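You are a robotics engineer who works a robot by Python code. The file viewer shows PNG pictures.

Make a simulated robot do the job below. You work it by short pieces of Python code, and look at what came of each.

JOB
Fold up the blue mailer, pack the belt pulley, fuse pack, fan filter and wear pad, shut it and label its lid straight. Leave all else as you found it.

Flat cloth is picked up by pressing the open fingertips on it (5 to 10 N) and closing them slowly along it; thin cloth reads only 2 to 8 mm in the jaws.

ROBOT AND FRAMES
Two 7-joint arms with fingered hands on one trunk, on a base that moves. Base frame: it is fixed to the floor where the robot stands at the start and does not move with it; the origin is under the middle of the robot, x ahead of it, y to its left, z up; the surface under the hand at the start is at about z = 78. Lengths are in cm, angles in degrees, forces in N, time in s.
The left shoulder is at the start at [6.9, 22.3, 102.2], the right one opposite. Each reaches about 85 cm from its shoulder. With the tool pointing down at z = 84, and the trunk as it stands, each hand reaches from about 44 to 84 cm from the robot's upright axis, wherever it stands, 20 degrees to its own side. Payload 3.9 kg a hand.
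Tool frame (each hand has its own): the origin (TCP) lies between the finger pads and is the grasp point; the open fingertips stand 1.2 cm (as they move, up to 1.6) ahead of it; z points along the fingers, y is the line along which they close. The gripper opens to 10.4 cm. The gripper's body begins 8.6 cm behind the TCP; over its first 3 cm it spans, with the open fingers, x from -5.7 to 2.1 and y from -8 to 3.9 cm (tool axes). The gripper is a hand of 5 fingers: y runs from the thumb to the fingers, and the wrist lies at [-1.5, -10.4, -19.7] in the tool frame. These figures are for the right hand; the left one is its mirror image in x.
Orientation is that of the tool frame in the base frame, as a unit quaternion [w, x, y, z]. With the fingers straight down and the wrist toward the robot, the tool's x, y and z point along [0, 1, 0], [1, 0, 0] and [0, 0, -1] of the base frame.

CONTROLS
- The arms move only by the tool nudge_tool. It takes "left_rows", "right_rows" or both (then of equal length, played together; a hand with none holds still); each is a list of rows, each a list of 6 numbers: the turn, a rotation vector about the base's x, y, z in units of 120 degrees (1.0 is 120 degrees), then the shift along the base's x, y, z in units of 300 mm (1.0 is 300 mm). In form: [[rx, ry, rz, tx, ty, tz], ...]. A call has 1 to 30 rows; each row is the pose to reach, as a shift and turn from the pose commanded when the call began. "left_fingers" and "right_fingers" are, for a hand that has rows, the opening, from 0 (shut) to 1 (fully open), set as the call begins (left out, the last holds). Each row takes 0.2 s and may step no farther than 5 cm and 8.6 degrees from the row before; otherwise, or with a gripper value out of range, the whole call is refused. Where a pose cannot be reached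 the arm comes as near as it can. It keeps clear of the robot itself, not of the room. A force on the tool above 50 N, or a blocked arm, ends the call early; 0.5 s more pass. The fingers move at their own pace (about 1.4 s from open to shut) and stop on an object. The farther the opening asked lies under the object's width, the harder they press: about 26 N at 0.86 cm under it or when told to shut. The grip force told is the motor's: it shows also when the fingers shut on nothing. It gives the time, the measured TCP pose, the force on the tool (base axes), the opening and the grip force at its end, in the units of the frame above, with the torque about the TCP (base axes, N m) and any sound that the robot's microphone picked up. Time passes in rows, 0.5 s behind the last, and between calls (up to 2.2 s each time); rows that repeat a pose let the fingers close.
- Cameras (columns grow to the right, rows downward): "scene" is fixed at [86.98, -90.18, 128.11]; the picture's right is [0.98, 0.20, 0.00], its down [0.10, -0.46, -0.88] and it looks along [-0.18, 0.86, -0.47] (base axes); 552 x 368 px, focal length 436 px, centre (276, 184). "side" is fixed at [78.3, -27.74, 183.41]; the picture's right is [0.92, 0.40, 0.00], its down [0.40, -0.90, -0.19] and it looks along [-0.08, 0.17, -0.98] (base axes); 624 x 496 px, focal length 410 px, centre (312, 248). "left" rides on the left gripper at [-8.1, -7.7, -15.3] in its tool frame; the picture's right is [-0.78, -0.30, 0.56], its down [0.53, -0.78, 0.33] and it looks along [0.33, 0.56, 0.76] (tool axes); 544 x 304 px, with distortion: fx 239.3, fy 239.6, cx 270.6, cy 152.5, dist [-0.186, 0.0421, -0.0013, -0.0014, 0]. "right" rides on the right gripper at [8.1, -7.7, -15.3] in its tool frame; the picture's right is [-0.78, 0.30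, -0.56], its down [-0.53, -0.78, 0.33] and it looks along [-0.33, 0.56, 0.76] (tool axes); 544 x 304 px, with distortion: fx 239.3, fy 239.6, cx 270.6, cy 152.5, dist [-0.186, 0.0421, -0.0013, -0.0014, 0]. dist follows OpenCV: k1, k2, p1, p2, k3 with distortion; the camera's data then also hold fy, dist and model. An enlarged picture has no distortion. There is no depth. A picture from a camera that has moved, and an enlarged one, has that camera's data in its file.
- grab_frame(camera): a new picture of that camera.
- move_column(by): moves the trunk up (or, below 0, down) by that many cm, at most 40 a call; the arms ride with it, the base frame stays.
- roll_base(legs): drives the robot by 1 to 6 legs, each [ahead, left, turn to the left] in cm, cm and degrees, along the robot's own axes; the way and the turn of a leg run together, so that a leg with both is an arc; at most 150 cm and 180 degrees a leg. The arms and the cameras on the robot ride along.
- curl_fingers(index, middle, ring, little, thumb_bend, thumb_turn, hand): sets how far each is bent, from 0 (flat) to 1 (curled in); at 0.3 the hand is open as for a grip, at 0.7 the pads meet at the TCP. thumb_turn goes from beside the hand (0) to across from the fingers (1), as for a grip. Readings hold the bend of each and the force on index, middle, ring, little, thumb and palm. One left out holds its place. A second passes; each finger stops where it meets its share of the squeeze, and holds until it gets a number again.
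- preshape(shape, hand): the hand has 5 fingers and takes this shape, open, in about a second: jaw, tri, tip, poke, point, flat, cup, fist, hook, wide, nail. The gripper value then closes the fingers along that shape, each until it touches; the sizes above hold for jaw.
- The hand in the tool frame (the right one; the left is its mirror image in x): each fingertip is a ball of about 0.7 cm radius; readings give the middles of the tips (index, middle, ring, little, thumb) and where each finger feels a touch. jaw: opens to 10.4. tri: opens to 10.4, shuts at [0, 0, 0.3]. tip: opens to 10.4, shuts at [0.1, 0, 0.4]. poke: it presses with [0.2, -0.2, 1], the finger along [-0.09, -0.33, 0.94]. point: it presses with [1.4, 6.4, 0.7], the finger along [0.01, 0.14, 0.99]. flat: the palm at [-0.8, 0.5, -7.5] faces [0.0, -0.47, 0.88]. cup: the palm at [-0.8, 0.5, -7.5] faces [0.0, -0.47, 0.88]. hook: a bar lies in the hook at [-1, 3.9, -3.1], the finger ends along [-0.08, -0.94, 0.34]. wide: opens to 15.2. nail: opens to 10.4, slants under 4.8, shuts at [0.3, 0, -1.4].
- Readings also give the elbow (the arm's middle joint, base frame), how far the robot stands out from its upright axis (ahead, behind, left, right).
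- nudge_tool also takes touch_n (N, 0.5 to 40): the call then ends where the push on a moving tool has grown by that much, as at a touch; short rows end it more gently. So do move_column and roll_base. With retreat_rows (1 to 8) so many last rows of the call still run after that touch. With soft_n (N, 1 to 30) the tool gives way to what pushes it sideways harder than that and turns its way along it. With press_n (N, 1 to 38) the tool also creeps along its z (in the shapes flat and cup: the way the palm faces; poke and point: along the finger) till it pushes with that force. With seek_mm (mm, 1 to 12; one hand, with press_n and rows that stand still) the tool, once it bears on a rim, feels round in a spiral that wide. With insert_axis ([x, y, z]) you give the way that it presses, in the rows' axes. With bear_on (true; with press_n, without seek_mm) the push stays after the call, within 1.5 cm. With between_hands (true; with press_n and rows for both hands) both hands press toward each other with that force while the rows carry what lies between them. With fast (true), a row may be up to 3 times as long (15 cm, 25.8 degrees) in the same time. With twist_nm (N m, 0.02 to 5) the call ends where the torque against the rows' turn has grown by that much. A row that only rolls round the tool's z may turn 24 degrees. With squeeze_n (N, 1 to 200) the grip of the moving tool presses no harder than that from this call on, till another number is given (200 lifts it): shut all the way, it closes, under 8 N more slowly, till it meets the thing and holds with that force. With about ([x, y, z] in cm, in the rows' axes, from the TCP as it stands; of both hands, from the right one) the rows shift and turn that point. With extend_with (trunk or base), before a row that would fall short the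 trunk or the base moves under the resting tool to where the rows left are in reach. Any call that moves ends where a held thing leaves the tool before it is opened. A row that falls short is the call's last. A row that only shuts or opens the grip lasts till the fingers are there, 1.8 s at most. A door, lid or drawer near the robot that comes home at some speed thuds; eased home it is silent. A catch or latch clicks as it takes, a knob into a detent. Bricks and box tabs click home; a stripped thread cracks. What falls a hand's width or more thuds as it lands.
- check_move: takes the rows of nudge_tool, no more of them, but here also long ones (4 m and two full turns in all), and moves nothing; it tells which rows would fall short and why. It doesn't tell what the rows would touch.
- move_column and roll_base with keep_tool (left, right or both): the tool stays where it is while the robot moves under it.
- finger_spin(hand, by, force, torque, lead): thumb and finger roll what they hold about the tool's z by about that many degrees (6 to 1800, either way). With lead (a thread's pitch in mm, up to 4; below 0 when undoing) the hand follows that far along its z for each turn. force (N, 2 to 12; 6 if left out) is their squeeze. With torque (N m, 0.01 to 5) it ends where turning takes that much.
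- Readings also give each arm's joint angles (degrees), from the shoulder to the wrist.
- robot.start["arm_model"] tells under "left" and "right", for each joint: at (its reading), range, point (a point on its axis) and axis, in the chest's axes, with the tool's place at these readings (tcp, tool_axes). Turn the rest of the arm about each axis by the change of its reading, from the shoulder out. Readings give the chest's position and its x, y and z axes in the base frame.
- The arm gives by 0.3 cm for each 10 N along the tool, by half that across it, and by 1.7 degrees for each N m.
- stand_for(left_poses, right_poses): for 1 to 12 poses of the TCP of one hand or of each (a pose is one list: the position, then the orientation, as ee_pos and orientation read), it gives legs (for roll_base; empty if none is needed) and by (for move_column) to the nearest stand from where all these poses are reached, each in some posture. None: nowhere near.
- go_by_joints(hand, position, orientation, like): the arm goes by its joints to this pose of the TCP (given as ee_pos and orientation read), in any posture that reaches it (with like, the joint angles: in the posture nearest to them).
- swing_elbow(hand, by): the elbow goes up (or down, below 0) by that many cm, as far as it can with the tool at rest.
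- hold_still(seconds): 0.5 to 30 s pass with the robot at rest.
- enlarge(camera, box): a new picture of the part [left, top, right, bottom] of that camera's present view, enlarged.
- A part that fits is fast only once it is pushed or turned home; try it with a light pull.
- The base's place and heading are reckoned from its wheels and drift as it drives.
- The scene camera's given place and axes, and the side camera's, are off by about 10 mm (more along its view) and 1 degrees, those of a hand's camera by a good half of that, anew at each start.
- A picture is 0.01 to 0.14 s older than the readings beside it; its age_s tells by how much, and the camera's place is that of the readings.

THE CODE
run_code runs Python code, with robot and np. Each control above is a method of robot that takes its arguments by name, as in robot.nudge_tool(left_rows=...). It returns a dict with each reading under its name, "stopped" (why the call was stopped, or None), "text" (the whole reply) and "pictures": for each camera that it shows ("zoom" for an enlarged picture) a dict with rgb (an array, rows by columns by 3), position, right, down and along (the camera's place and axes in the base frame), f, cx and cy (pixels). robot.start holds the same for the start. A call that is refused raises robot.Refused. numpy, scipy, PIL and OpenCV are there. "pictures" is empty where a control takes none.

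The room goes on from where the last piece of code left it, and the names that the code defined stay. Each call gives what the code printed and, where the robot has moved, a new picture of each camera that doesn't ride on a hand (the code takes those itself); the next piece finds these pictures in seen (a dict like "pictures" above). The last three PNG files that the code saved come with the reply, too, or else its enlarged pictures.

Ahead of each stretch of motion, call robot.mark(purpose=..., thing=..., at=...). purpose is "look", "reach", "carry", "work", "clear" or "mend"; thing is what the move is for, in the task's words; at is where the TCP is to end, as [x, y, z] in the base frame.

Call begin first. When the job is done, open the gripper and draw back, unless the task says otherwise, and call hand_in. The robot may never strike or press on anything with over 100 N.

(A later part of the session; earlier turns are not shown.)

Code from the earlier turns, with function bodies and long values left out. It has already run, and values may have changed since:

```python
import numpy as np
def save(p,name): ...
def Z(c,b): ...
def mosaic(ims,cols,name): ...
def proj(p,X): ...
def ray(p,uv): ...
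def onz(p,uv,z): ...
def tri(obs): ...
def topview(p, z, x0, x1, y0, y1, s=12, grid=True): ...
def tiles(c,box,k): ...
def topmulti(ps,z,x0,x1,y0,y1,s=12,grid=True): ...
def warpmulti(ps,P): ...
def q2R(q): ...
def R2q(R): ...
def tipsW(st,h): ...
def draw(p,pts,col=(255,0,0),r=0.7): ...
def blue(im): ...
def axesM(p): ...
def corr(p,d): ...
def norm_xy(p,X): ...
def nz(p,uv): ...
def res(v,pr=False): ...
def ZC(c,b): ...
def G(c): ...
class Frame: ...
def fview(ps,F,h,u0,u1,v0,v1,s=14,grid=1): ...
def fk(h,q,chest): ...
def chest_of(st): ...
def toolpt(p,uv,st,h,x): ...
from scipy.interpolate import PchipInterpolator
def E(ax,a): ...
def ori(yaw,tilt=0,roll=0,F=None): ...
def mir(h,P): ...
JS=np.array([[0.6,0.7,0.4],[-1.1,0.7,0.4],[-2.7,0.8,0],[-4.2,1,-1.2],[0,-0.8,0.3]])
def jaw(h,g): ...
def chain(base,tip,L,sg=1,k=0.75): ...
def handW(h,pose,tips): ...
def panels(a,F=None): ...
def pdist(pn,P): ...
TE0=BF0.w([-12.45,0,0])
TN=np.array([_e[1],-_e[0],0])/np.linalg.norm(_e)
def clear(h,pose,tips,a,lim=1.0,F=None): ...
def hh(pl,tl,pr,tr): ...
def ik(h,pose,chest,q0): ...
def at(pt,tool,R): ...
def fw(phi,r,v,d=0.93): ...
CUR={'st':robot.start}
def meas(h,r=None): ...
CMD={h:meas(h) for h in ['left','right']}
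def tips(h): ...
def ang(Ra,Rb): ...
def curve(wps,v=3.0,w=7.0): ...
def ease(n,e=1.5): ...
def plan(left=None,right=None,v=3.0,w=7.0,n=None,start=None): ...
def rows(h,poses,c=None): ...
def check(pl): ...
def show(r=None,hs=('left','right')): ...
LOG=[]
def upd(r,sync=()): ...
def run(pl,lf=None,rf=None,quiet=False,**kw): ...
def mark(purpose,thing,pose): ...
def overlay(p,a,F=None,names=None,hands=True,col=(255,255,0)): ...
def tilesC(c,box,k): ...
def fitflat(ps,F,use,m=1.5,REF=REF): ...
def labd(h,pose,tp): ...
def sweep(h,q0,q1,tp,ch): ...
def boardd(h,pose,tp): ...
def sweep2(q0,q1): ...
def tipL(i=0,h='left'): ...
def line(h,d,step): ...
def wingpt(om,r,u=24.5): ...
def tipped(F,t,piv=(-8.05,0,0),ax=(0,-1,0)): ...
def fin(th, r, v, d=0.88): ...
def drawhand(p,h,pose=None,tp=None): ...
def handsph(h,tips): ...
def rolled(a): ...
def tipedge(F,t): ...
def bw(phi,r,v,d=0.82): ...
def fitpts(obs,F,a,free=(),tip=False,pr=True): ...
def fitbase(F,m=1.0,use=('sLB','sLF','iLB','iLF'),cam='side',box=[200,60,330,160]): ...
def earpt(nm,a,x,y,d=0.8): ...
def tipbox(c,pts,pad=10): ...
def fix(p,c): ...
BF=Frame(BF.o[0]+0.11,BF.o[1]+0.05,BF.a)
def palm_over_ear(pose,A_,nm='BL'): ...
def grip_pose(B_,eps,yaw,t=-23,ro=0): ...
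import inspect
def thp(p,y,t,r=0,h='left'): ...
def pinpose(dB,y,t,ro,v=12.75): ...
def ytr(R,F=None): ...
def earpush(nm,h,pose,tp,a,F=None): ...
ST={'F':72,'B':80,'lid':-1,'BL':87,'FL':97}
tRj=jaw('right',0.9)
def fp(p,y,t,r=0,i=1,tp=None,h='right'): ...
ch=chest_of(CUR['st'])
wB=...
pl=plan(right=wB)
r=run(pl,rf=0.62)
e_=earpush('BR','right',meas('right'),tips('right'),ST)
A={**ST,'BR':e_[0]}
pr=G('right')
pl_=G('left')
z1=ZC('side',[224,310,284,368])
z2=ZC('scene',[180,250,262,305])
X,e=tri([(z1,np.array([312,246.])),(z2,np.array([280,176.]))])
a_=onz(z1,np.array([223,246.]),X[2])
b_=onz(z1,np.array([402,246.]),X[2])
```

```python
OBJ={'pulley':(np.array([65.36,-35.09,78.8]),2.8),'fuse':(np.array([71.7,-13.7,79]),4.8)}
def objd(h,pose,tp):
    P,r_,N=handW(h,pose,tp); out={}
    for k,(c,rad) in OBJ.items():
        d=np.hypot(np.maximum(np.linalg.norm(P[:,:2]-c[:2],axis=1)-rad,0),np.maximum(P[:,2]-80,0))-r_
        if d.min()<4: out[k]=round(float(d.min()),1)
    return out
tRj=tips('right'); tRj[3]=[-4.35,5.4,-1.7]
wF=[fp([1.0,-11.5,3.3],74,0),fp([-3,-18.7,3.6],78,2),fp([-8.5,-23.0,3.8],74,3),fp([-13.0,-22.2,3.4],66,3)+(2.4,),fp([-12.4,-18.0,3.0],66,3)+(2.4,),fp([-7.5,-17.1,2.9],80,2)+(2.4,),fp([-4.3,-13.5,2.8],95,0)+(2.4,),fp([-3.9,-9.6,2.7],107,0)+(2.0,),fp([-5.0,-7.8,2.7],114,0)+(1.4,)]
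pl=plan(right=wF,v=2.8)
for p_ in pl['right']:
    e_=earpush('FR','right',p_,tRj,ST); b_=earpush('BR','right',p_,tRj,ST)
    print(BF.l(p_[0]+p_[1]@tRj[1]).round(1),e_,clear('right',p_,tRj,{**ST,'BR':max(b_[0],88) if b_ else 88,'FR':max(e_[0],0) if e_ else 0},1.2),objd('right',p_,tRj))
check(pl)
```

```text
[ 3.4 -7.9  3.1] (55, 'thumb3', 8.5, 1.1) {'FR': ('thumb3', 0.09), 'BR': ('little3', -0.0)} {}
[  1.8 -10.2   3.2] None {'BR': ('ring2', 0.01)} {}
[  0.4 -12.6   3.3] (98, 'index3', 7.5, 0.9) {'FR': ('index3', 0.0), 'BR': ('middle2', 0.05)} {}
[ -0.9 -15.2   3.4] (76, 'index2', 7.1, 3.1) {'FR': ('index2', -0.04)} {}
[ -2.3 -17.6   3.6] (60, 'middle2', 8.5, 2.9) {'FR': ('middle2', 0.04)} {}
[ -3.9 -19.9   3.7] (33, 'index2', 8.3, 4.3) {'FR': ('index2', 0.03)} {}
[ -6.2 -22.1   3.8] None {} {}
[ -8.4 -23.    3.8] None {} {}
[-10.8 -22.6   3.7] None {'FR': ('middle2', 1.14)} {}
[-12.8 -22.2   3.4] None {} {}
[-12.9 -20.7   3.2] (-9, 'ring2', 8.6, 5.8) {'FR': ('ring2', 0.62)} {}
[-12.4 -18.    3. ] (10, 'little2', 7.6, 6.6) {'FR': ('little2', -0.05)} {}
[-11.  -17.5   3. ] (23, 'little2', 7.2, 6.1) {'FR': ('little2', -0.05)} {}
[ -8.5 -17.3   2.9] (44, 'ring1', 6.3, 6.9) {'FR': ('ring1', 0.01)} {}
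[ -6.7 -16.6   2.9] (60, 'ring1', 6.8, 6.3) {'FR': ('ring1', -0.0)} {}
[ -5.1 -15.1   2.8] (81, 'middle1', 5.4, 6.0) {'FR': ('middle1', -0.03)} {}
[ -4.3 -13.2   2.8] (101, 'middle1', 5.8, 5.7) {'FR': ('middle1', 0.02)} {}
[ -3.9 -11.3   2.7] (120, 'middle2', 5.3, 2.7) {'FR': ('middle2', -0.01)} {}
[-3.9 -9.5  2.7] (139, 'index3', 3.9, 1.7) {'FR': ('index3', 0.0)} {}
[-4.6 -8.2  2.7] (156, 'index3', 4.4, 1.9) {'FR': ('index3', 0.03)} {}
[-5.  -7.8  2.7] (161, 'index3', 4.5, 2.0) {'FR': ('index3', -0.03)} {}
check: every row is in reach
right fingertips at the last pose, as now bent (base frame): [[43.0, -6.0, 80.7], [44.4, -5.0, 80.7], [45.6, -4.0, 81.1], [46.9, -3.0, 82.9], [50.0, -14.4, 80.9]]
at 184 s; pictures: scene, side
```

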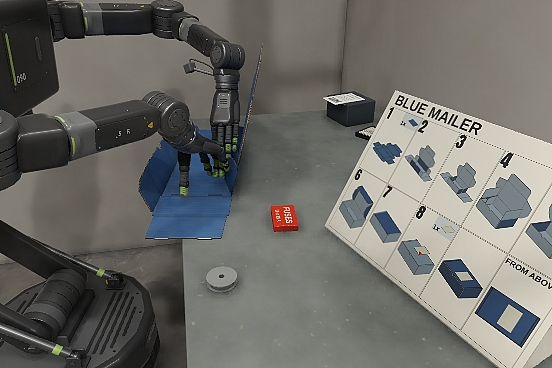

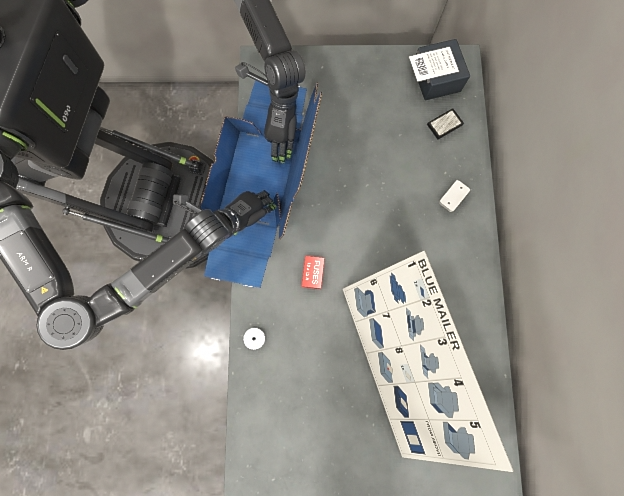

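```python
wF[2]=fp([-8.5,-23.7,3.8],74,3); wF[3]=fp([-13.3,-22.6,3.4],66,3)+(2.4,)
pl=plan(right=wF,v=2.8)
mark('work','blue mailer (fold the front-right ear in)',wF[-1])
r=run(pl); print(r['right_touch']); show(r,('left',))
e_=earpush('FR','right',meas('right'),tips('right'),ST); print(e_)
A={**ST,'FR':e_[0],'BR':88}
z1=ZC('side',[190,150,330,300]); z2=ZC('scene',[130,120,270,260]); pr=G('right'); pl_=G('left')
mosaic([overlay(z1,A),overlay(z2,A),overlay(pr,A),overlay(pl_,A)],2,'a.png')
```

```text
>> left_still pressing with: 17 | left_touch: [[-0.74, 0.57, 0.24], [1.07, 7.83, 0.93], -, -, [-0.35, 0.03, -0.08]] | right_touch: [[1.02, 6.11, 0.9], -, -, -, -] | right joints allow a turn about the tool's z of: [210.0, -120.0]
t 189.6 stopped: None {}
  right tcp(box) [ -3.73 -13.08   3.08] err [ 0.09  0.06 -0.01] 0.3 F(box) [0.2 0.6 0.6] ff [0.9, 0.0, 0.0, 0.0, 0.0, 0.0] open 9.31 q [74, 44, -78, 92, 110, -74, -74]
[[1.02, 6.11, 0.9], None, None, None, None]
t 189.6 stopped: None {}
  left tcp(box) [ 3.41 12.87  3.53] err [-0.05 -0.04 -0.02] 0.4 F(box) [-2.4  3.  18.2] ff [10.2, 14.4, 0.0, 0.1, 11.2, 0.0] open 0.0 q [93, 31, -100, 82, 104, -66, -48]
(160, 'index3', 4.6, 2.1)
at 190 s; pictures: scene, side, a.png
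```

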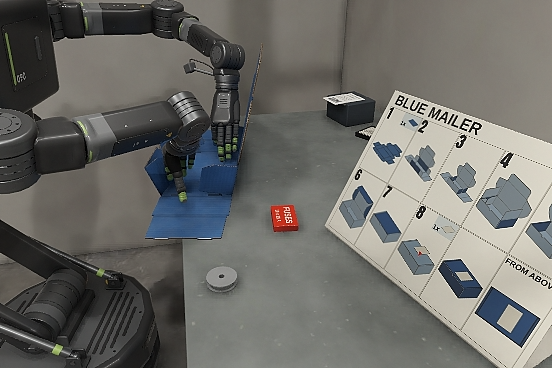

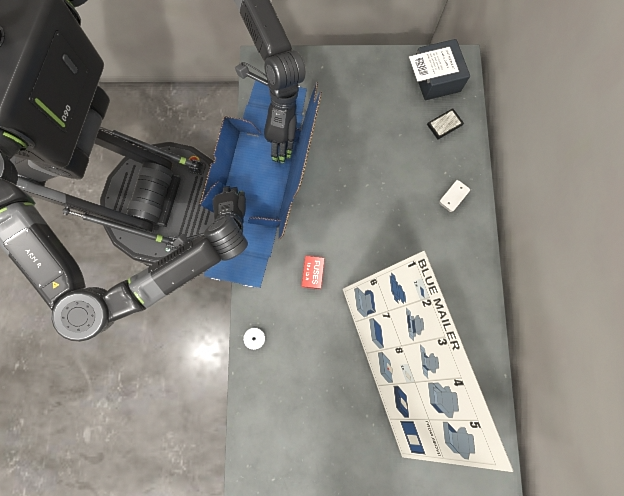

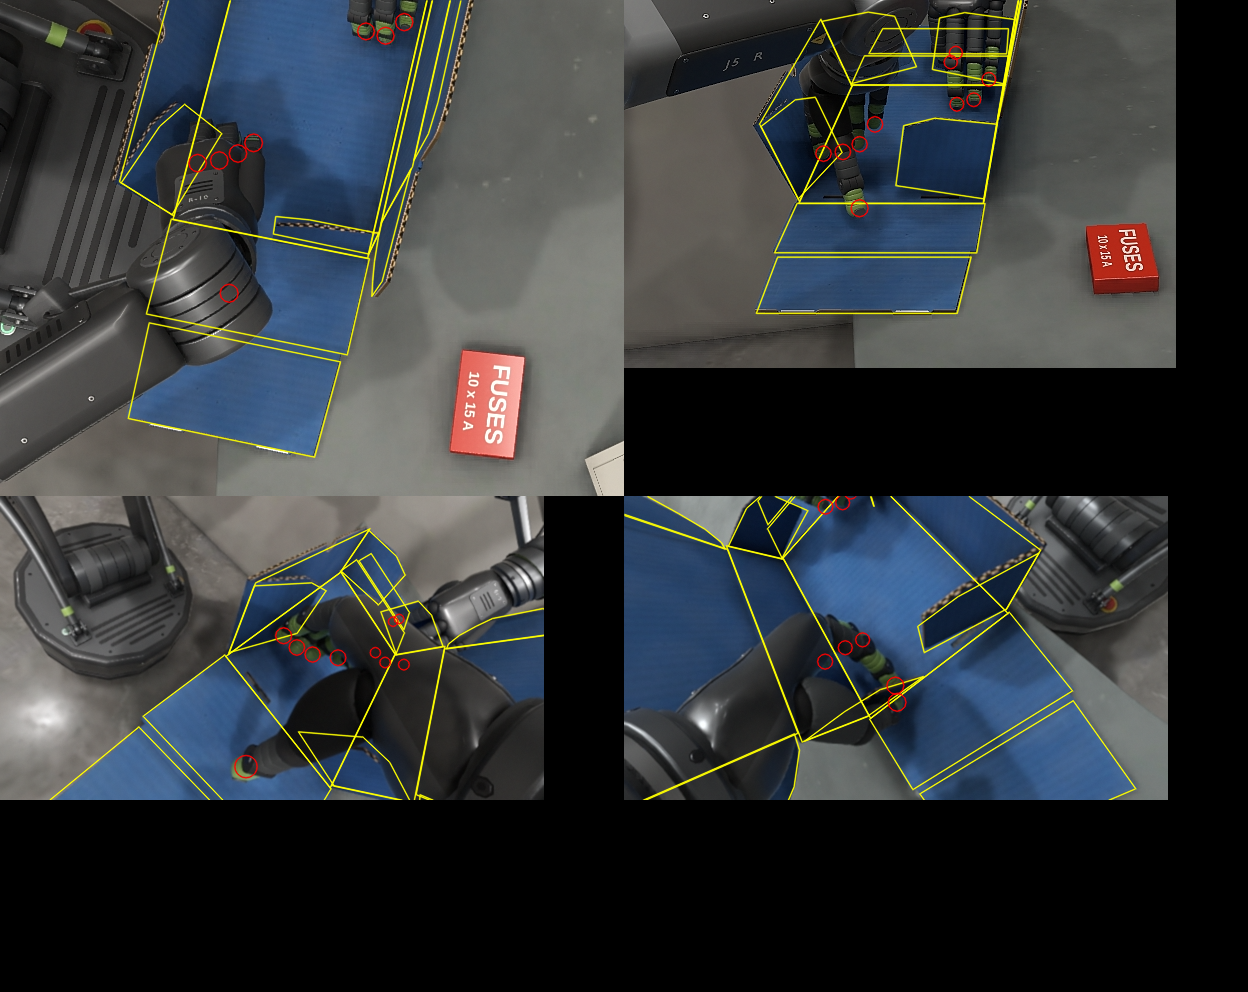

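```python
ST.update({'F':71,'BR':87,'FR':90})
WIDE=np.array([[0.62,8.24,-1.52],[-1.09,8.43,-1.3],[-2.73,8.43,-1.74],[-4.5,7.6,-3.6],[0.0,-8.2,-1.1]])
W62=tRj.copy()
def wide(h,g):
    a=np.array([mir('right',JS),W62,WIDE]); T=PchipInterpolator([0,0.62,1],a)(g); return mir(h,T)
def sp(phi,th,d,u,sg=-1,off=0.83,F=None):
    e=lambda a:np.array([np.cos(np.radians(a)),np.sin(np.radians(a))]); n=lambda a:np.array([-np.sin(np.radians(a)),np.cos(np.radians(a))])
    p=np.array([12.6,.13])+8*e(phi)+.65*e(phi+th/2)+d*e(phi+th)-off*n(phi+th); return [u,sg*p[0],p[1]]
def wp(p,y,t,g=1.0,r=0,h='right'): return at(BF.w(p),wide(h,g)[1],ori(y,t,r))
wO=[fp([-3.7,-11.5,3.2],104,0),wp([-4.2,-16.5,4.6],90,4,0.8),wp([-7,-24,5.0],72,20,1),wp([-9.8,-30.3,2.0],60,42),wp([-9.6,-30.6,-2.3],58,50),wp([-5.6,-26.4,-2.4],58,50)+(2.0,)]
pl=plan(right=wO); q=np.array(CUR['st']['right_joint angles'])
for k,p_ in enumerate(pl['right']):
    g=min(1,0.62+0.14*k); tp=wide('right',g); e_=earpush('FR','right',p_,tp,ST); q,er=ik('right',p_,ch,q)
    print(BF.l(p_[0]+p_[1]@tp[1]).round(1),BF.l(p_[0]+p_[1]@tp[4]).round(1),clear('right',p_,tp,{**ST,'FR':max(e_[0],88) if e_ else 88},1.6),objd('right',p_,tp),q.round(),round(er,2))
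check(pl)
SEQ=[(10,14,-5.2,62,50),(40,30,-4.5,72,47),(65,35,-3.2,82,42),(90,40,-1.5,90,38)]
wU=[wp(sp(a,b,5.4,u),y,t)+(2.0,) for a,b,u,y,t in SEQ]
for (a,b,u,y,t),p_ in zip(SEQ,wU):
    q,er=ik('right',p_,ch,q); print(a,b,BF.l(p_[0]+p_[1]@WIDE.T[:,1]).round(1),BF.l(p_[0]+p_[1]@WIDE[4]).round(1),clear('right',p_,WIDE,{**ST,'B':85,'SR':a,'IR':b},2),objd('right',p_,WIDE),q.round(),round(er,2))
tl=tips('left'); m=meas('left'); P_=m[0]+m[1]@tl[1]
for y,t,ro in [(-94,-13.5,3),(-93,-13.5,3),(-93,-14,5)]:
    g_=at(P_,tl[1],ori(y,t,ro)); print(BF.l(g_[0]+tl@g_[1].T).round(2).tolist(),clear('left',g_,tl,{**ST,'B':85},1))
```

```text
[-4.6 -8.6  2.8] [ -1.6 -19.1   3. ] {'FR': ('index3', 0.02)} {} [ 74.  45. -78.  90. 111. -75. -74.] 0.0
[ -4.  -10.1   3.5] [ -1.7 -22.9   3.6] {'FR': ('index3', 0.02), 'BR': ('little1', 1.4)} {} [ 74.  50. -77.  92. 111. -72. -71.] 0.0
[ -4.1 -11.7   4.6] [ -3.  -26.8   4.3] {'FR': ('middle2', 0.01), 'BR': ('little2', 1.47)} {} [ 72.  56. -76.  95. 112. -69. -68.] 0.0
[ -4.2 -13.8   5.7] [ -4.6 -30.5   4.7] {'FR': ('middle2', 0.03)} {} [ 70.  62. -75.  97. 115. -66. -68.] 0.0
[ -4.4 -16.6   6. ] [ -6.4 -33.    4.1] {} {} [ 67.  68. -74.  99. 118. -61. -70.] 0.0
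[ -5.2 -19.4   5.9] [ -8.7 -35.3   2.8] {} {} [ 62.  75. -74. 101. 125. -56. -76.] 0.0
[ -6.2 -21.9   5.4] [-11.1 -37.2   0.9] {} {} [ 57.  80. -74. 101. 136. -50. -86.] 0.0
[ -7.  -24.1   5. ] [-13.  -38.5  -1. ] {} {} [ 50.  84. -74.  99. 149. -47. -98.] 0.0
[ -7.9 -26.2   4.5] [-14.5 -39.5  -3. ] {} {} [  13.   84.  -40.   97.  158.  -48. -108.] 0.01
[ -8.8 -28.2   3.9] [-15.9 -40.2  -5.2] {} {} [ -17.   71.   -4.   93.  151.  -55. -107.] 0.0
[ -9.6 -29.7   2.9] [-16.7 -40.5  -7.7] {} {} [ -19.   62.    1.   88.  149.  -61. -110.] 0.0
[ -9.8 -30.5   1.1] [-16.8 -40.1 -10.7] {} {} [ -15.   55.    0.   81.  149.  -67. -114.] 0.0
[ -9.7 -30.7  -1.9] [-16.3 -39.2 -14.7] {} {} [  -9.   48.   -3.   70.  149.  -74. -119.] 0.0
[ -9.1 -30.1  -2.3] [-15.6 -38.4 -15.2] {} {} [  -7.   47.   -4.   69.  148.  -74. -119.] 0.0
[ -7.9 -28.8  -2.4] [-14.4 -37.2 -15.2] {'IR': ('middle2', 0.69)} {} [  -5.   46.   -6.   69.  147.  -72. -118.] 0.0
[ -6.2 -27.1  -2.4] [-12.7 -35.4 -15.3] {'IR': ('middle2', -0.31)} {} [  -2.   44.   -8.   70.  146.  -69. -117.] 0.0
[ -5.6 -26.4  -2.4] [-12.1 -34.8 -15.3] {'IR': ('middle2', -0.72)} {} [  -1.   44.   -8.   70.  145.  -68. -117.] 0.0
check: every row is in reach
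right fingertips at the last pose, as now bent (base frame): [[46.1, -23.4, 72.4], [47.7, -23.9, 72.2], [49.1, -24.7, 72.6], [50.2, -26.5, 73.6], [44.3, -30.3, 64.0]]
10 14 [ -5.2 -26.4   3.1] [-11.1 -35.2  -9.7] {'IR': ('middle2', -0.78)} {} [  -1.   50.   -7.   78.  146.  -68. -110.] 0.0
40 30 [ -4.5 -21.7  10.6] [ -9.  -32.   -1.7] {'IR': ('index3', -0.2)} {} [  7.  56. -12.  89. 143. -66. -97.] 0.0
65 35 [ -3.2 -15.9  13.5] [ -6.  -27.9   2.2] {'IR': ('middle3', 0.04)} {} [ 24.  54. -22.  90. 134. -70. -85.] 0.0
90 40 [-1.5 -9.5 13.4] [ -2.6 -22.5   3. ] {'IR': ('middle3', 0.04)} {} [ 38.  45. -31.  86. 125. -75. -79.] 0.0
[[2.41, 12.21, 2.38], [3.82, 5.99, 0.98], [5.56, 5.77, 1.76], [6.98, 6.62, 3.71], [2.79, 13.54, 2.82]] {'base': ('middle3', 0.06), 'B': ('little3', 0.59), 'BL': ('index3', -0.4), 'lid': ('palm', 0.64), 'WL': ('palm', 0.91), 'table': ('middle3', 0.32)}
[[2.31, 12.19, 2.38], [3.82, 5.99, 0.98], [5.56, 5.8, 1.76], [6.97, 6.68, 3.71], [2.65, 13.52, 2.82]] {'base': ('middle3', 0.06), 'B': ('little3', 0.6), 'BL': ('index3', -0.37), 'lid': ('little1', 0.67), 'WL': ('palm', 0.98), 'table': ('middle3', 0.32)}
[[2.25, 12.18, 2.37], [3.82, 5.99, 0.98], [5.54, 5.79, 1.82], [6.87, 6.66, 3.83], [2.58, 13.5, 2.83]] {'base': ('middle3', 0.06), 'B': ('little3', 0.71), 'BL': ('index3', -0.35), 'lid': ('little1', 0.93), 'table': ('middle3', 0.32)}
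at 190 s; pictures: scene, side
```

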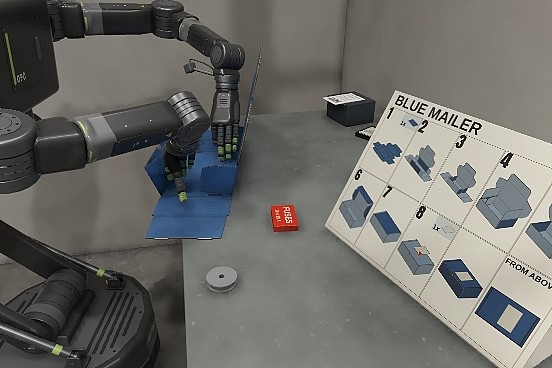

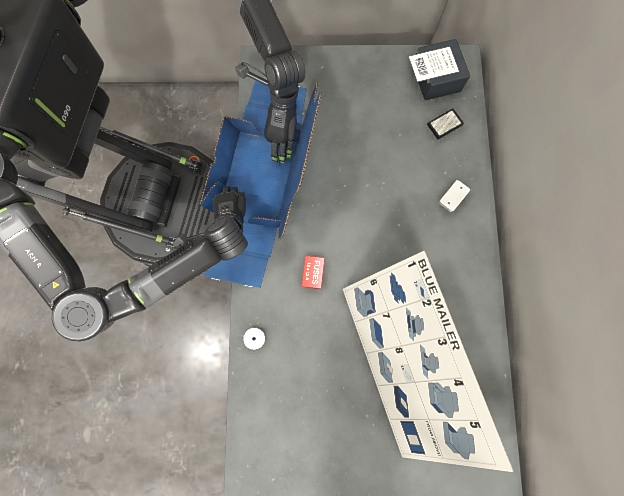

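```python
CMD['left']=meas('left')
tg=at(P_,tl[1],ori(-93.3,-13.6,4))
pl=plan(left=[tg],n=4); pl['left']+=[pl['left'][-1]]*2
mark('work','blue mailer (hold the back wall upright)',tg)
r=run(pl,press_n=20,insert_axis=[0,0,-1],bear_on=True); print(r['left_fingertips'],r['left_touch']); print(BF.l(tipsW(r,'left')).round(1),ytr(meas('left')[1]))
A={**ST,'B':84,'FR':160}
z1=ZC('side',[190,70,350,300]); z2=ZC('scene',[130,30,300,260]); pr=G('right'); pl_=G('left')
mosaic([overlay(z1,A),overlay(z2,A),overlay(pr,A),overlay(pl_,A)],2,'a.png')
```

```text
>> left_mean force: [-4.0, 2.23, 17.98] | left_still pressing with: 20 | left_touch: [[-0.68, 0.52, 0.33], [0.59, 7.83, 0.92], -, -, [-0.3, 0.1, -0.1]] | right_mean force: [0.54, 0.09, 0.54] | right_touch: [[0.97, 5.9, 0.86], -, -, -, -] | left joints allow a turn about the tool's z of: [130.0, -190.0]
t 191.3 stopped: None {}
  left tcp(box) [ 3.13 13.31  2.95] err [0. 0. 0.] 0.0 F(box) [-3.5  2.9 19. ] ff [9.3, 15.8, 0.0, 0.1, 10.2, 0.0] open 0.0 q [91, 36, -99, 88, 101, -58, -46]
[[-0.68, 0.97, 0.25], [0.89, 7.3, 0.33], [2.87, 7.2, -0.41], [4.33, 5.83, -2.02], [-0.17, -0.37, -0.01]] [[-0.68, 0.52, 0.33], [0.59, 7.83, 0.92], None, None, [-0.3, 0.1, -0.1]]
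[[ 2.4 12.5  2.4]
 [ 3.7  6.2  1. ]
 [ 5.6  6.   1.9]
 [ 7.   6.9  3.8]
 [ 3.  13.7  3. ]] [-93.6 -13.6   4.1]
at 191 s; pictures: scene, side, a.png
```

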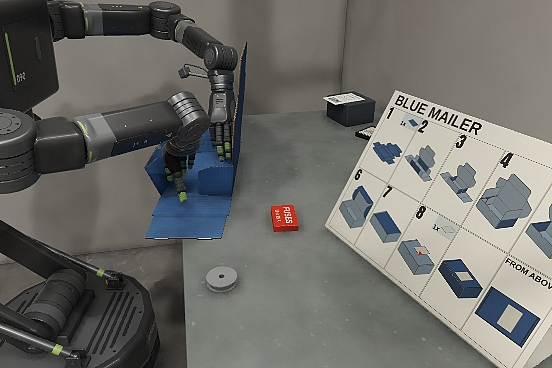

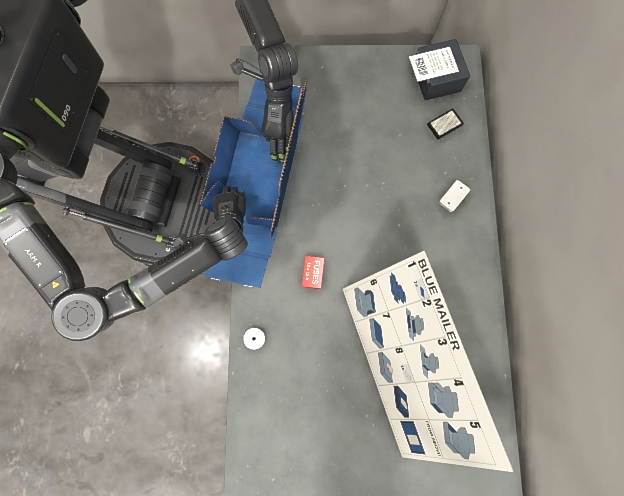

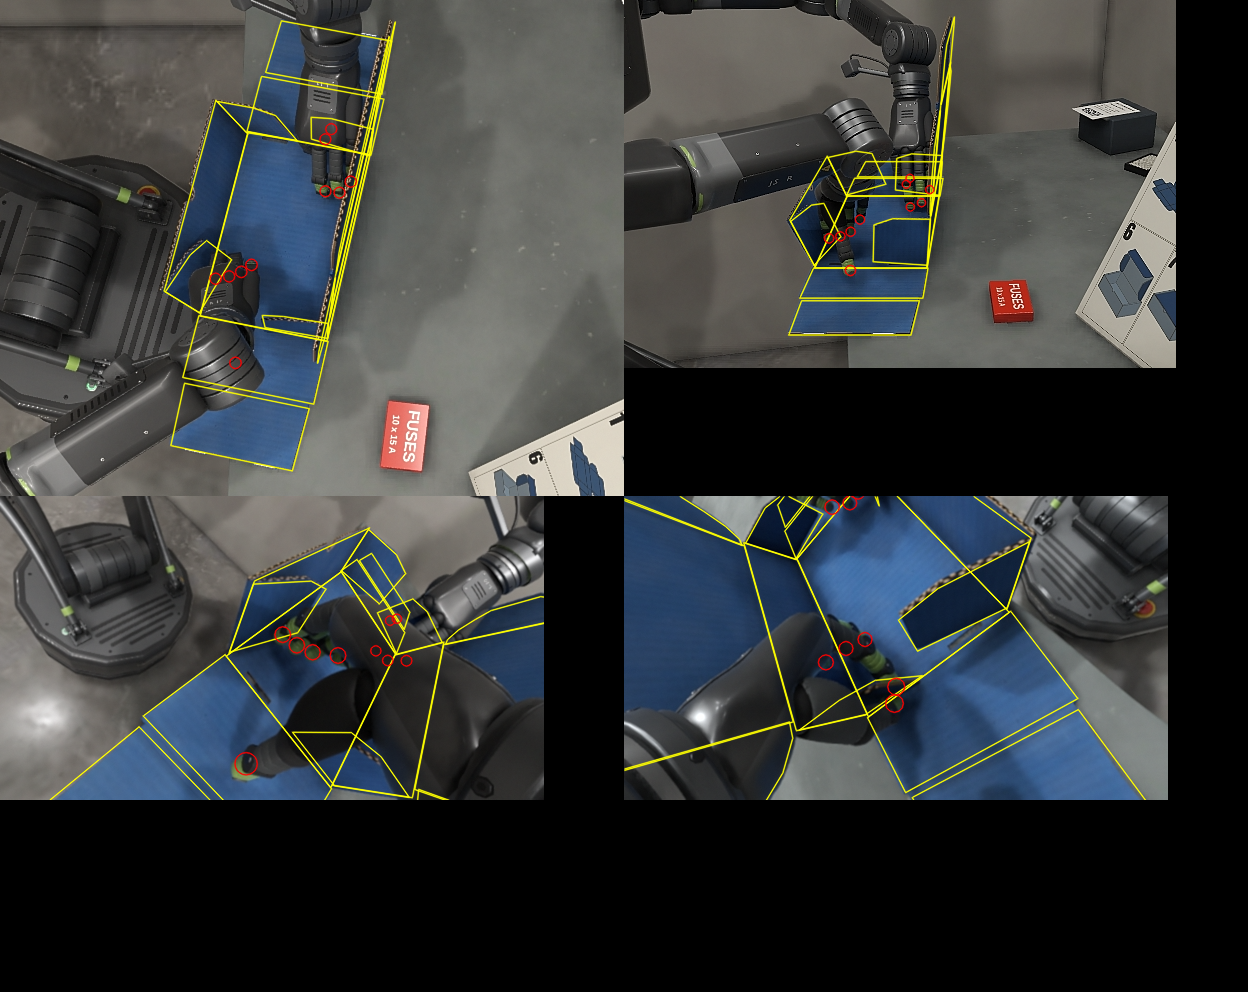

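```python
ST['B']=85
wO=[fp([-3.7,-11.5,3.2],104,0),wp([-4.2,-16.5,4.8],92,3,0.8),wp([-6.5,-24,5.0],78,16,1),wp([-8.2,-31.0,2.2],68,34),wp([-7.8,-31.6,-2.2],67,40)+(2.0,)]
pl=plan(right=wO); q=np.array(CUR['st']['right_joint angles'])
for k,p_ in enumerate(pl['right']):
    g=min(1,0.62+0.14*k); tp=wide('right',g); e_=earpush('FR','right',p_,tp,ST); q,er=ik('right',p_,ch,q)
    print(BF.l(p_[0]+p_[1]@tp[1]).round(1),BF.l(p_[0]+p_[1]@tp[4]).round(1),clear('right',p_,tp,{**ST,'FR':max(e_[0],88) if e_ else 88},2),objd('right',p_,tp),q.round(),round(er,2))
c=check(pl)
if 'every row is in reach' in c['text']:
    mark('reach','blue mailer (under the right side flap)',wO[-1])
    r=run(pl,rf=1.0); print(r['right_fingertips'],r['right_elbow']); show(r,('left',))
    A=ST
    z1=ZC('side',[170,150,330,330]); z2=ZC('scene',[90,120,290,310]); pr=G('right'); pl_=G('left')
    mosaic([overlay(z1,A),overlay(z2,A),overlay(pr,A),overlay(pl_,A)],2,'a.png')
```

```text
[-4.6 -8.6  2.8] [ -1.6 -19.1   3. ] {'base': ('index3', 1.89), 'F': ('index3', 1.81), 'FR': ('index3', 0.01), 'SR': ('thumb3', 1.98)} {} [ 74.  45. -78.  90. 111. -74. -74.] 0.0
[ -4.  -10.1   3.5] [ -1.7 -22.9   3.6] {'FR': ('index3', 0.01), 'BR': ('little1', 1.33)} {} [ 74.  50. -77.  92. 111. -72. -71.] 0.0
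[ -4.1 -11.6   4.7] [ -2.8 -26.7   4.5] {'FR': ('middle2', 0.05), 'BR': ('little3', 1.04)} {} [ 73.  55. -76.  95. 112. -70. -69.] 0.0
[ -4.2 -13.7   5.9] [ -4.2 -30.4   5.1] {'FR': ('middle2', 0.02), 'BR': ('little3', 1.97)} {} [ 71.  61. -75.  97. 114. -67. -69.] 0.0
[ -4.4 -16.6   6.1] [ -5.7 -33.1   4.6] {} {} [ 69.  67. -74.  98. 118. -65. -71.] 0.0
[ -5.1 -19.5   5.9] [ -7.7 -35.7   3.3] {} {} [ 64.  72. -74.  98. 124. -61. -76.] 0.0
[ -6.  -22.2   5.4] [ -9.7 -38.    1.5] {} {} [ 59.  77. -73.  97. 133. -57. -85.] 0.0
[ -6.7 -24.8   4.8] [-11.4 -39.9  -0.4] {} {} [ 54.  81. -74.  95. 144. -55. -96.] 0.0
[ -7.4 -27.7   4.1] [-12.9 -41.8  -2.9] {} {} [  32.   82.  -56.   90.  154.  -56. -107.] 0.0
[ -8.  -30.2   3.1] [-14.  -43.1  -5.5] {} {} [   1.   74.  -22.   84.  152.  -63. -110.] 0.0
[ -8.2 -31.1   1.8] [-14.3 -43.2  -7.9] {} {} [  -2.   67.  -16.   78.  150.  -68. -111.] 0.0
[ -8.2 -31.4   0.2] [-14.2 -43.  -10.1] {'IR': ('middle3', 1.85)} {} [   1.   62.  -16.   72.  149.  -72. -113.] 0.0
[ -7.9 -31.6  -1.6] [-13.9 -42.8 -12.3] {} {} [   4.   58.  -18.   66.  148.  -75. -116.] 0.0
[ -7.8 -31.6  -2.2] [-13.7 -42.8 -13. ] {} {} [   5.   57.  -19.   64.  147.  -76. -116.] 0.0
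check: every row is in reach
right fingertips at the last pose, as now bent (base frame): [[45.0, -29.8, 72.6], [46.7, -30.1, 72.6], [48.2, -30.6, 73.0], [49.6, -32.0, 74.2], [44.0, -38.2, 65.7]]
  >> left_still pressing with: 20 | left_touch: [[-0.71, 0.42, 0.28], [0.74, 7.7, 0.91], -, -, [-0.21, 0.05, -0.13]] | right joints allow a turn about the tool's z of: [100.0, -80.0]
t 195.7 stopped: None {}
  right tcp(box) [-10.83 -36.33  -8.59] err [0.17 0.02 0.02] 0.2 F(box) [ 0.3 -0.6 -0.1] ff [0.0, 0.0, 0.0, 0.1, 0.0, 0.0] open 15.16 q [8, 61, -27, 65, 155, -74, -120]
[[0.55, 8.25, -1.44], [-1.13, 8.37, -1.34], [-2.79, 8.4, -1.67], [-4.45, 7.63, -3.57], [0.04, -8.32, -1.5]] [17.44, -53.52, 94.61]
t 195.7 stopped: None {}
  left tcp(box) [ 3.18 13.12  2.93] err [ 0.05 -0.19 -0.02] 0.3 F(box) [-2.7  2.6 19.7] ff [9.3, 17.6, 0.0, 0.0, 10.4, 0.0] open 0.0 q [91, 36, -99, 88, 101, -58, -46]
at 196 s; pictures: scene, side, a.png
```

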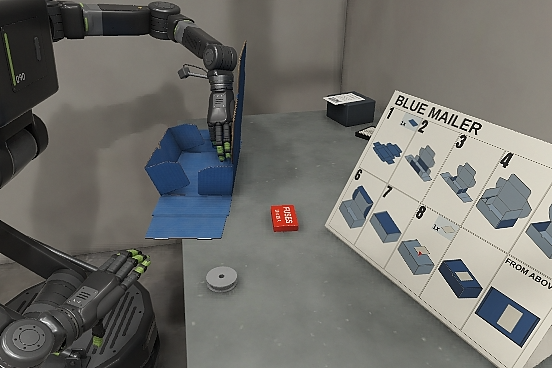

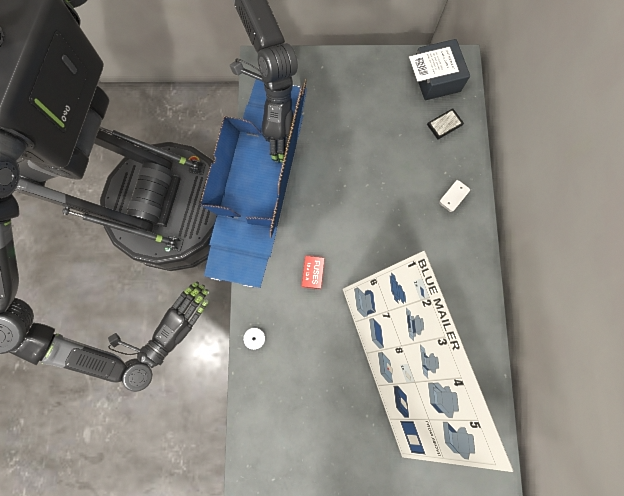

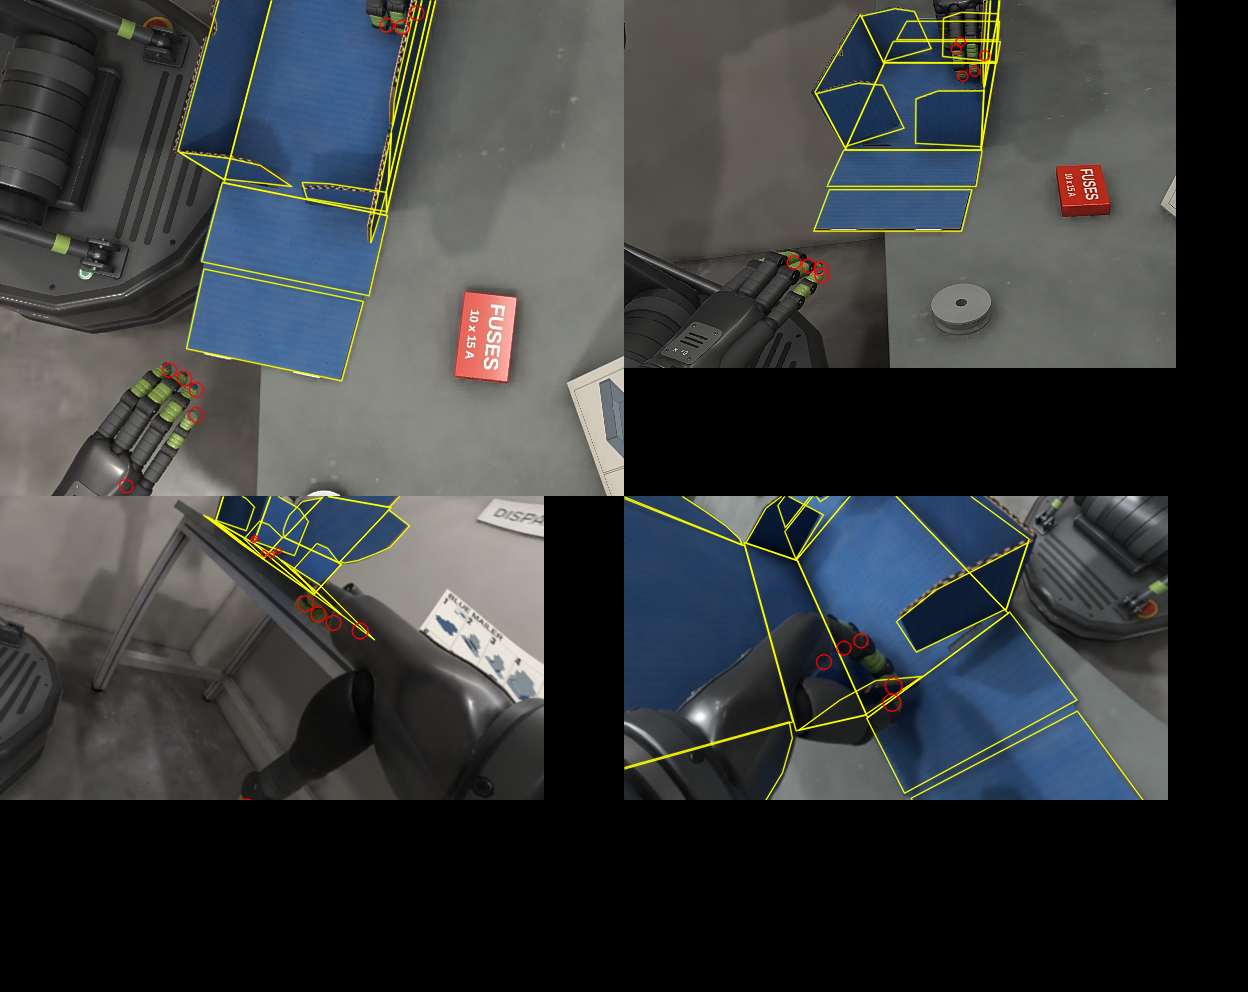

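```python
WIDE=tips('right')
wU=[wp([-5.4,-27.4,-2.0],67,41)+(2.0,),wp(sp(10,14,5.7,-4.9),69,42)+(2.0,),wp(sp(30,24,5.4,-4.4),73,42)+(2.2,),wp(sp(52,32,5.3,-3.6),79,40)+(2.2,)]
pl=plan(right=wU)
for p_ in pl['right']:
    print(BF.l(p_[0]+p_[1]@WIDE[1]).round(1),BF.l(p_[0]+p_[1]@WIDE[4]).round(1),clear('right',p_,WIDE,ST,3).get('table'),objd('right',p_,WIDE))
mark('work','blue mailer (raise the right side wall)',wU[-1])
r=run(pl); print(r['right_touch']); show(r,('left',))
A={**ST,'SR':52,'IR':32}
z1=ZC('side',[170,150,330,330]); z2=ZC('scene',[90,90,290,280]); pr=G('right'); pl_=G('left')
mosaic([overlay(z1,A),overlay(z2,A),overlay(pr,A),overlay(pl_,A)],2,'a.png')
```

```text
[ -7.4 -30.9  -2.2] [-13.5 -42.3 -12.8] None {}
[ -6.3 -28.8  -2.1] [-12.3 -40.1 -12.8] None {}
[ -5.5 -27.5  -2. ] [-11.5 -38.8 -12.8] ('little3', 2.41) {}
[ -5.2 -27.1  -1.2] [-11.1 -38.3 -12.1] ('little3', 2.0) {}
[ -5.  -27.    1.2] [-10.8 -38.2  -9.8] ('ring3', 2.47) {}
[ -4.9 -26.6   3.5] [-10.4 -37.9  -7.6] None {}
[ -4.7 -25.8   5.5] [-10.  -37.2  -5.6] None {}
[ -4.5 -24.6   7.4] [ -9.5 -36.1  -3.6] None {}
[ -4.3 -23.3   9.1] [ -8.9 -35.   -1.9] None {}
[ -4.  -21.7  10.6] [ -8.3 -33.7  -0.3] None {}
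[ -3.7 -19.8  11.8] [ -7.5 -32.1   1.2] None {}
[ -3.6 -19.1  12.2] [ -7.2 -31.6   1.6] None {}
  >> left_still pressing with: 20 | left_touch: [[-0.74, 0.54, 0.24], [0.69, 7.71, 0.96], -, -, [-0.19, 0.06, -0.04]] | right_touch: [[0.96, 8.92, -0.91], -, -, -, -] | right joints allow a turn about the tool's z of: [60.0, -120.0]
t 198.5 stopped: None {}
  right tcp(box) [ -5.81 -24.5    6.  ] err [-0.04 -0.12  0.19] 0.2 F(box) [-0.6 -1.  -0.3] ff [1.0, 0.0, 0.0, 0.0, 0.0, 0.1] open 15.16 q [19, 58, -19, 91, 136, -69, -87]
[[0.96, 8.92, -0.91], None, None, None, None]
t 198.5 stopped: None {}
  left tcp(box) [ 3.19 13.12  2.92] err [ 0.06 -0.19 -0.03] 0.3 F(box) [-2.9  4.8 20.4] ff [9.4, 17.4, 0.0, 0.0, 10.4, 0.0] open 0.0 q [91, 36, -99, 88, 101, -58, -46]
at 199 s; pictures: scene, side, a.png
```

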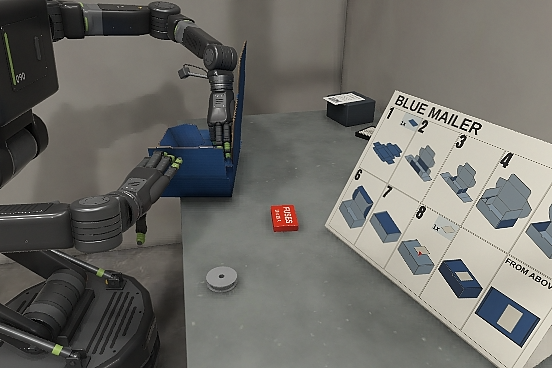

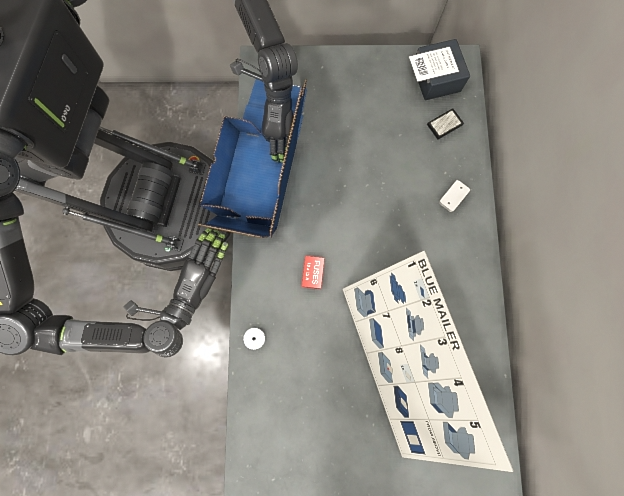

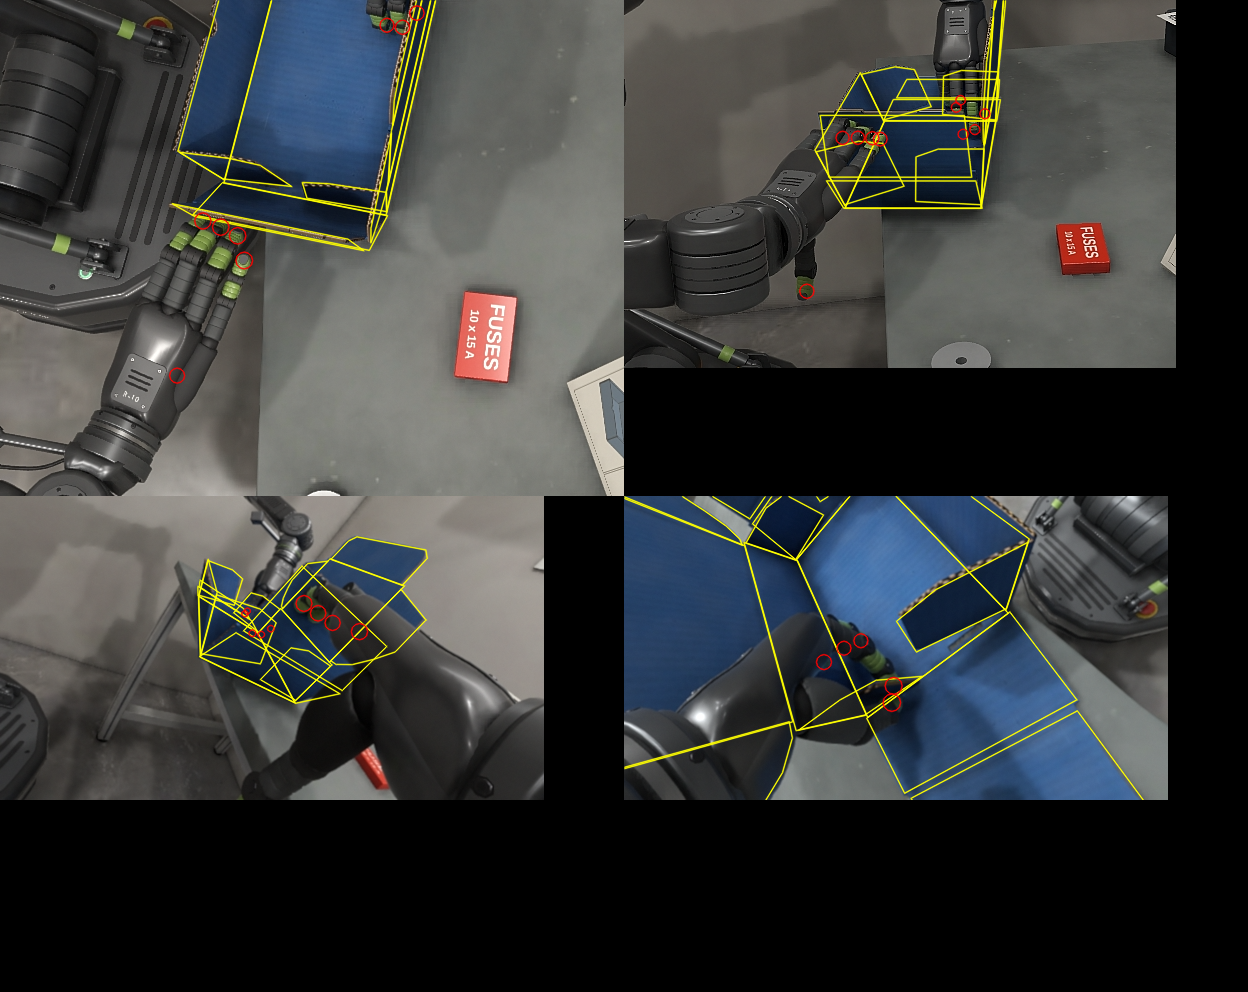

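```python
g=0.85; tp=wide('right',g)
wU=[wp(sp(72,38,5.3,-2.6),85,38,0.93)+(2.0,),wp(sp(90,46,5.3,-1.6),90,36,g)+(2.0,),wp(sp(91,62,5.3,-1.2),90,34,g)+(1.5,),wp(sp(91,78,5.3,-1.0),90,32,g)+(1.5,)]
pl=plan(right=wU)
for p_ in pl['right']:
    print(BF.l(p_[0]+p_[1]@tp[1]).round(1),BF.l(p_[0]+p_[1]@tp[4]).round(1),{k:v for k,v in clear('right',p_,tp,{**ST,'SR':90,'IR':78},3).items() if k not in('IR',)},objd('right',p_,tp))
mark('work','blue mailer (stand the right side wall up, start its inner wall)',wU[-1])
r=run(pl,rf=g); print(r['right_touch'],r['right_fingertips']); show(r,('left',))
A={**ST,'SR':91,'IR':78}
z1=ZC('side',[180,150,320,290]); z2=ZC('scene',[110,100,270,250]); pr=G('right'); pl_=G('left')
mosaic([overlay(z1,A),overlay(z2,A),overlay(pr,A),overlay(pl_,A)],2,'a.png')
```

```text
[ -3.6 -18.9  11.1] [ -6.7 -29.7   2. ] {} {}
[ -3.2 -17.1  12. ] [ -5.9 -28.1   3.1] {} {}
[ -2.9 -15.4  12.7] [ -5.2 -26.5   3.9] {} {}
[ -2.5 -13.5  12.9] [ -4.4 -24.9   4.2] {} {}
[ -2.1 -11.4  13. ] [ -3.6 -22.9   4.5] {} {}
[-1.7 -9.5 13. ] [ -2.9 -21.2   4.6] {} {}
[-1.3 -8.2 12.4] [ -2.4 -20.1   4.3] {} {}
[-1.1 -7.2 11. ] [ -2.2 -19.4   3.3] {'table': ('thumb3', 2.6)} {}
[-1.  -7.  10.5] [ -2.1 -19.3   3. ] {'table': ('thumb3', 2.23)} {}
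  >> left_still pressing with: 20 | left_touch: [[-0.66, 0.48, 0.17], [0.77, 7.87, 0.88], -, -, [-0.2, 0.06, -0.08]] | right_touch: [[0.62, 7.04, 0.11], [-1.0, 7.68, 0.22], -, -, -] | right joints allow a turn about the tool's z of: [50.0, -120.0]
t 200.8 stopped: None {}
  right tcp(box) [ -2.1  -12.77   6.71] err [0.01 0.09 0.39] 0.6 F(box) [ 0.  -1.3  3.1] ff [0.8, 2.2, 0.0, 0.1, 0.1, 0.0] open 13.05 q [41, 45, -36, 90, 119, -71, -73]
[[0.62, 7.04, 0.11], [-1.0, 7.68, 0.22], None, None, None] [[0.6, 7.12, -0.57], [-1.09, 7.51, -0.5], [-2.78, 7.29, -0.73], [-4.37, 6.89, -2.79], [-0.04, -7.25, -0.67]]
t 200.8 stopped: None {}
  left tcp(box) [ 3.2  13.15  2.92] err [ 0.07 -0.16 -0.03] 0.3 F(box) [-2.3  2.9 20.1] ff [9.3, 17.2, 0.0, 0.0, 10.3, 0.0] open 0.0 q [91, 36, -99, 88, 101, -58, -46]
at 201 s; pictures: scene, side, a.png
```

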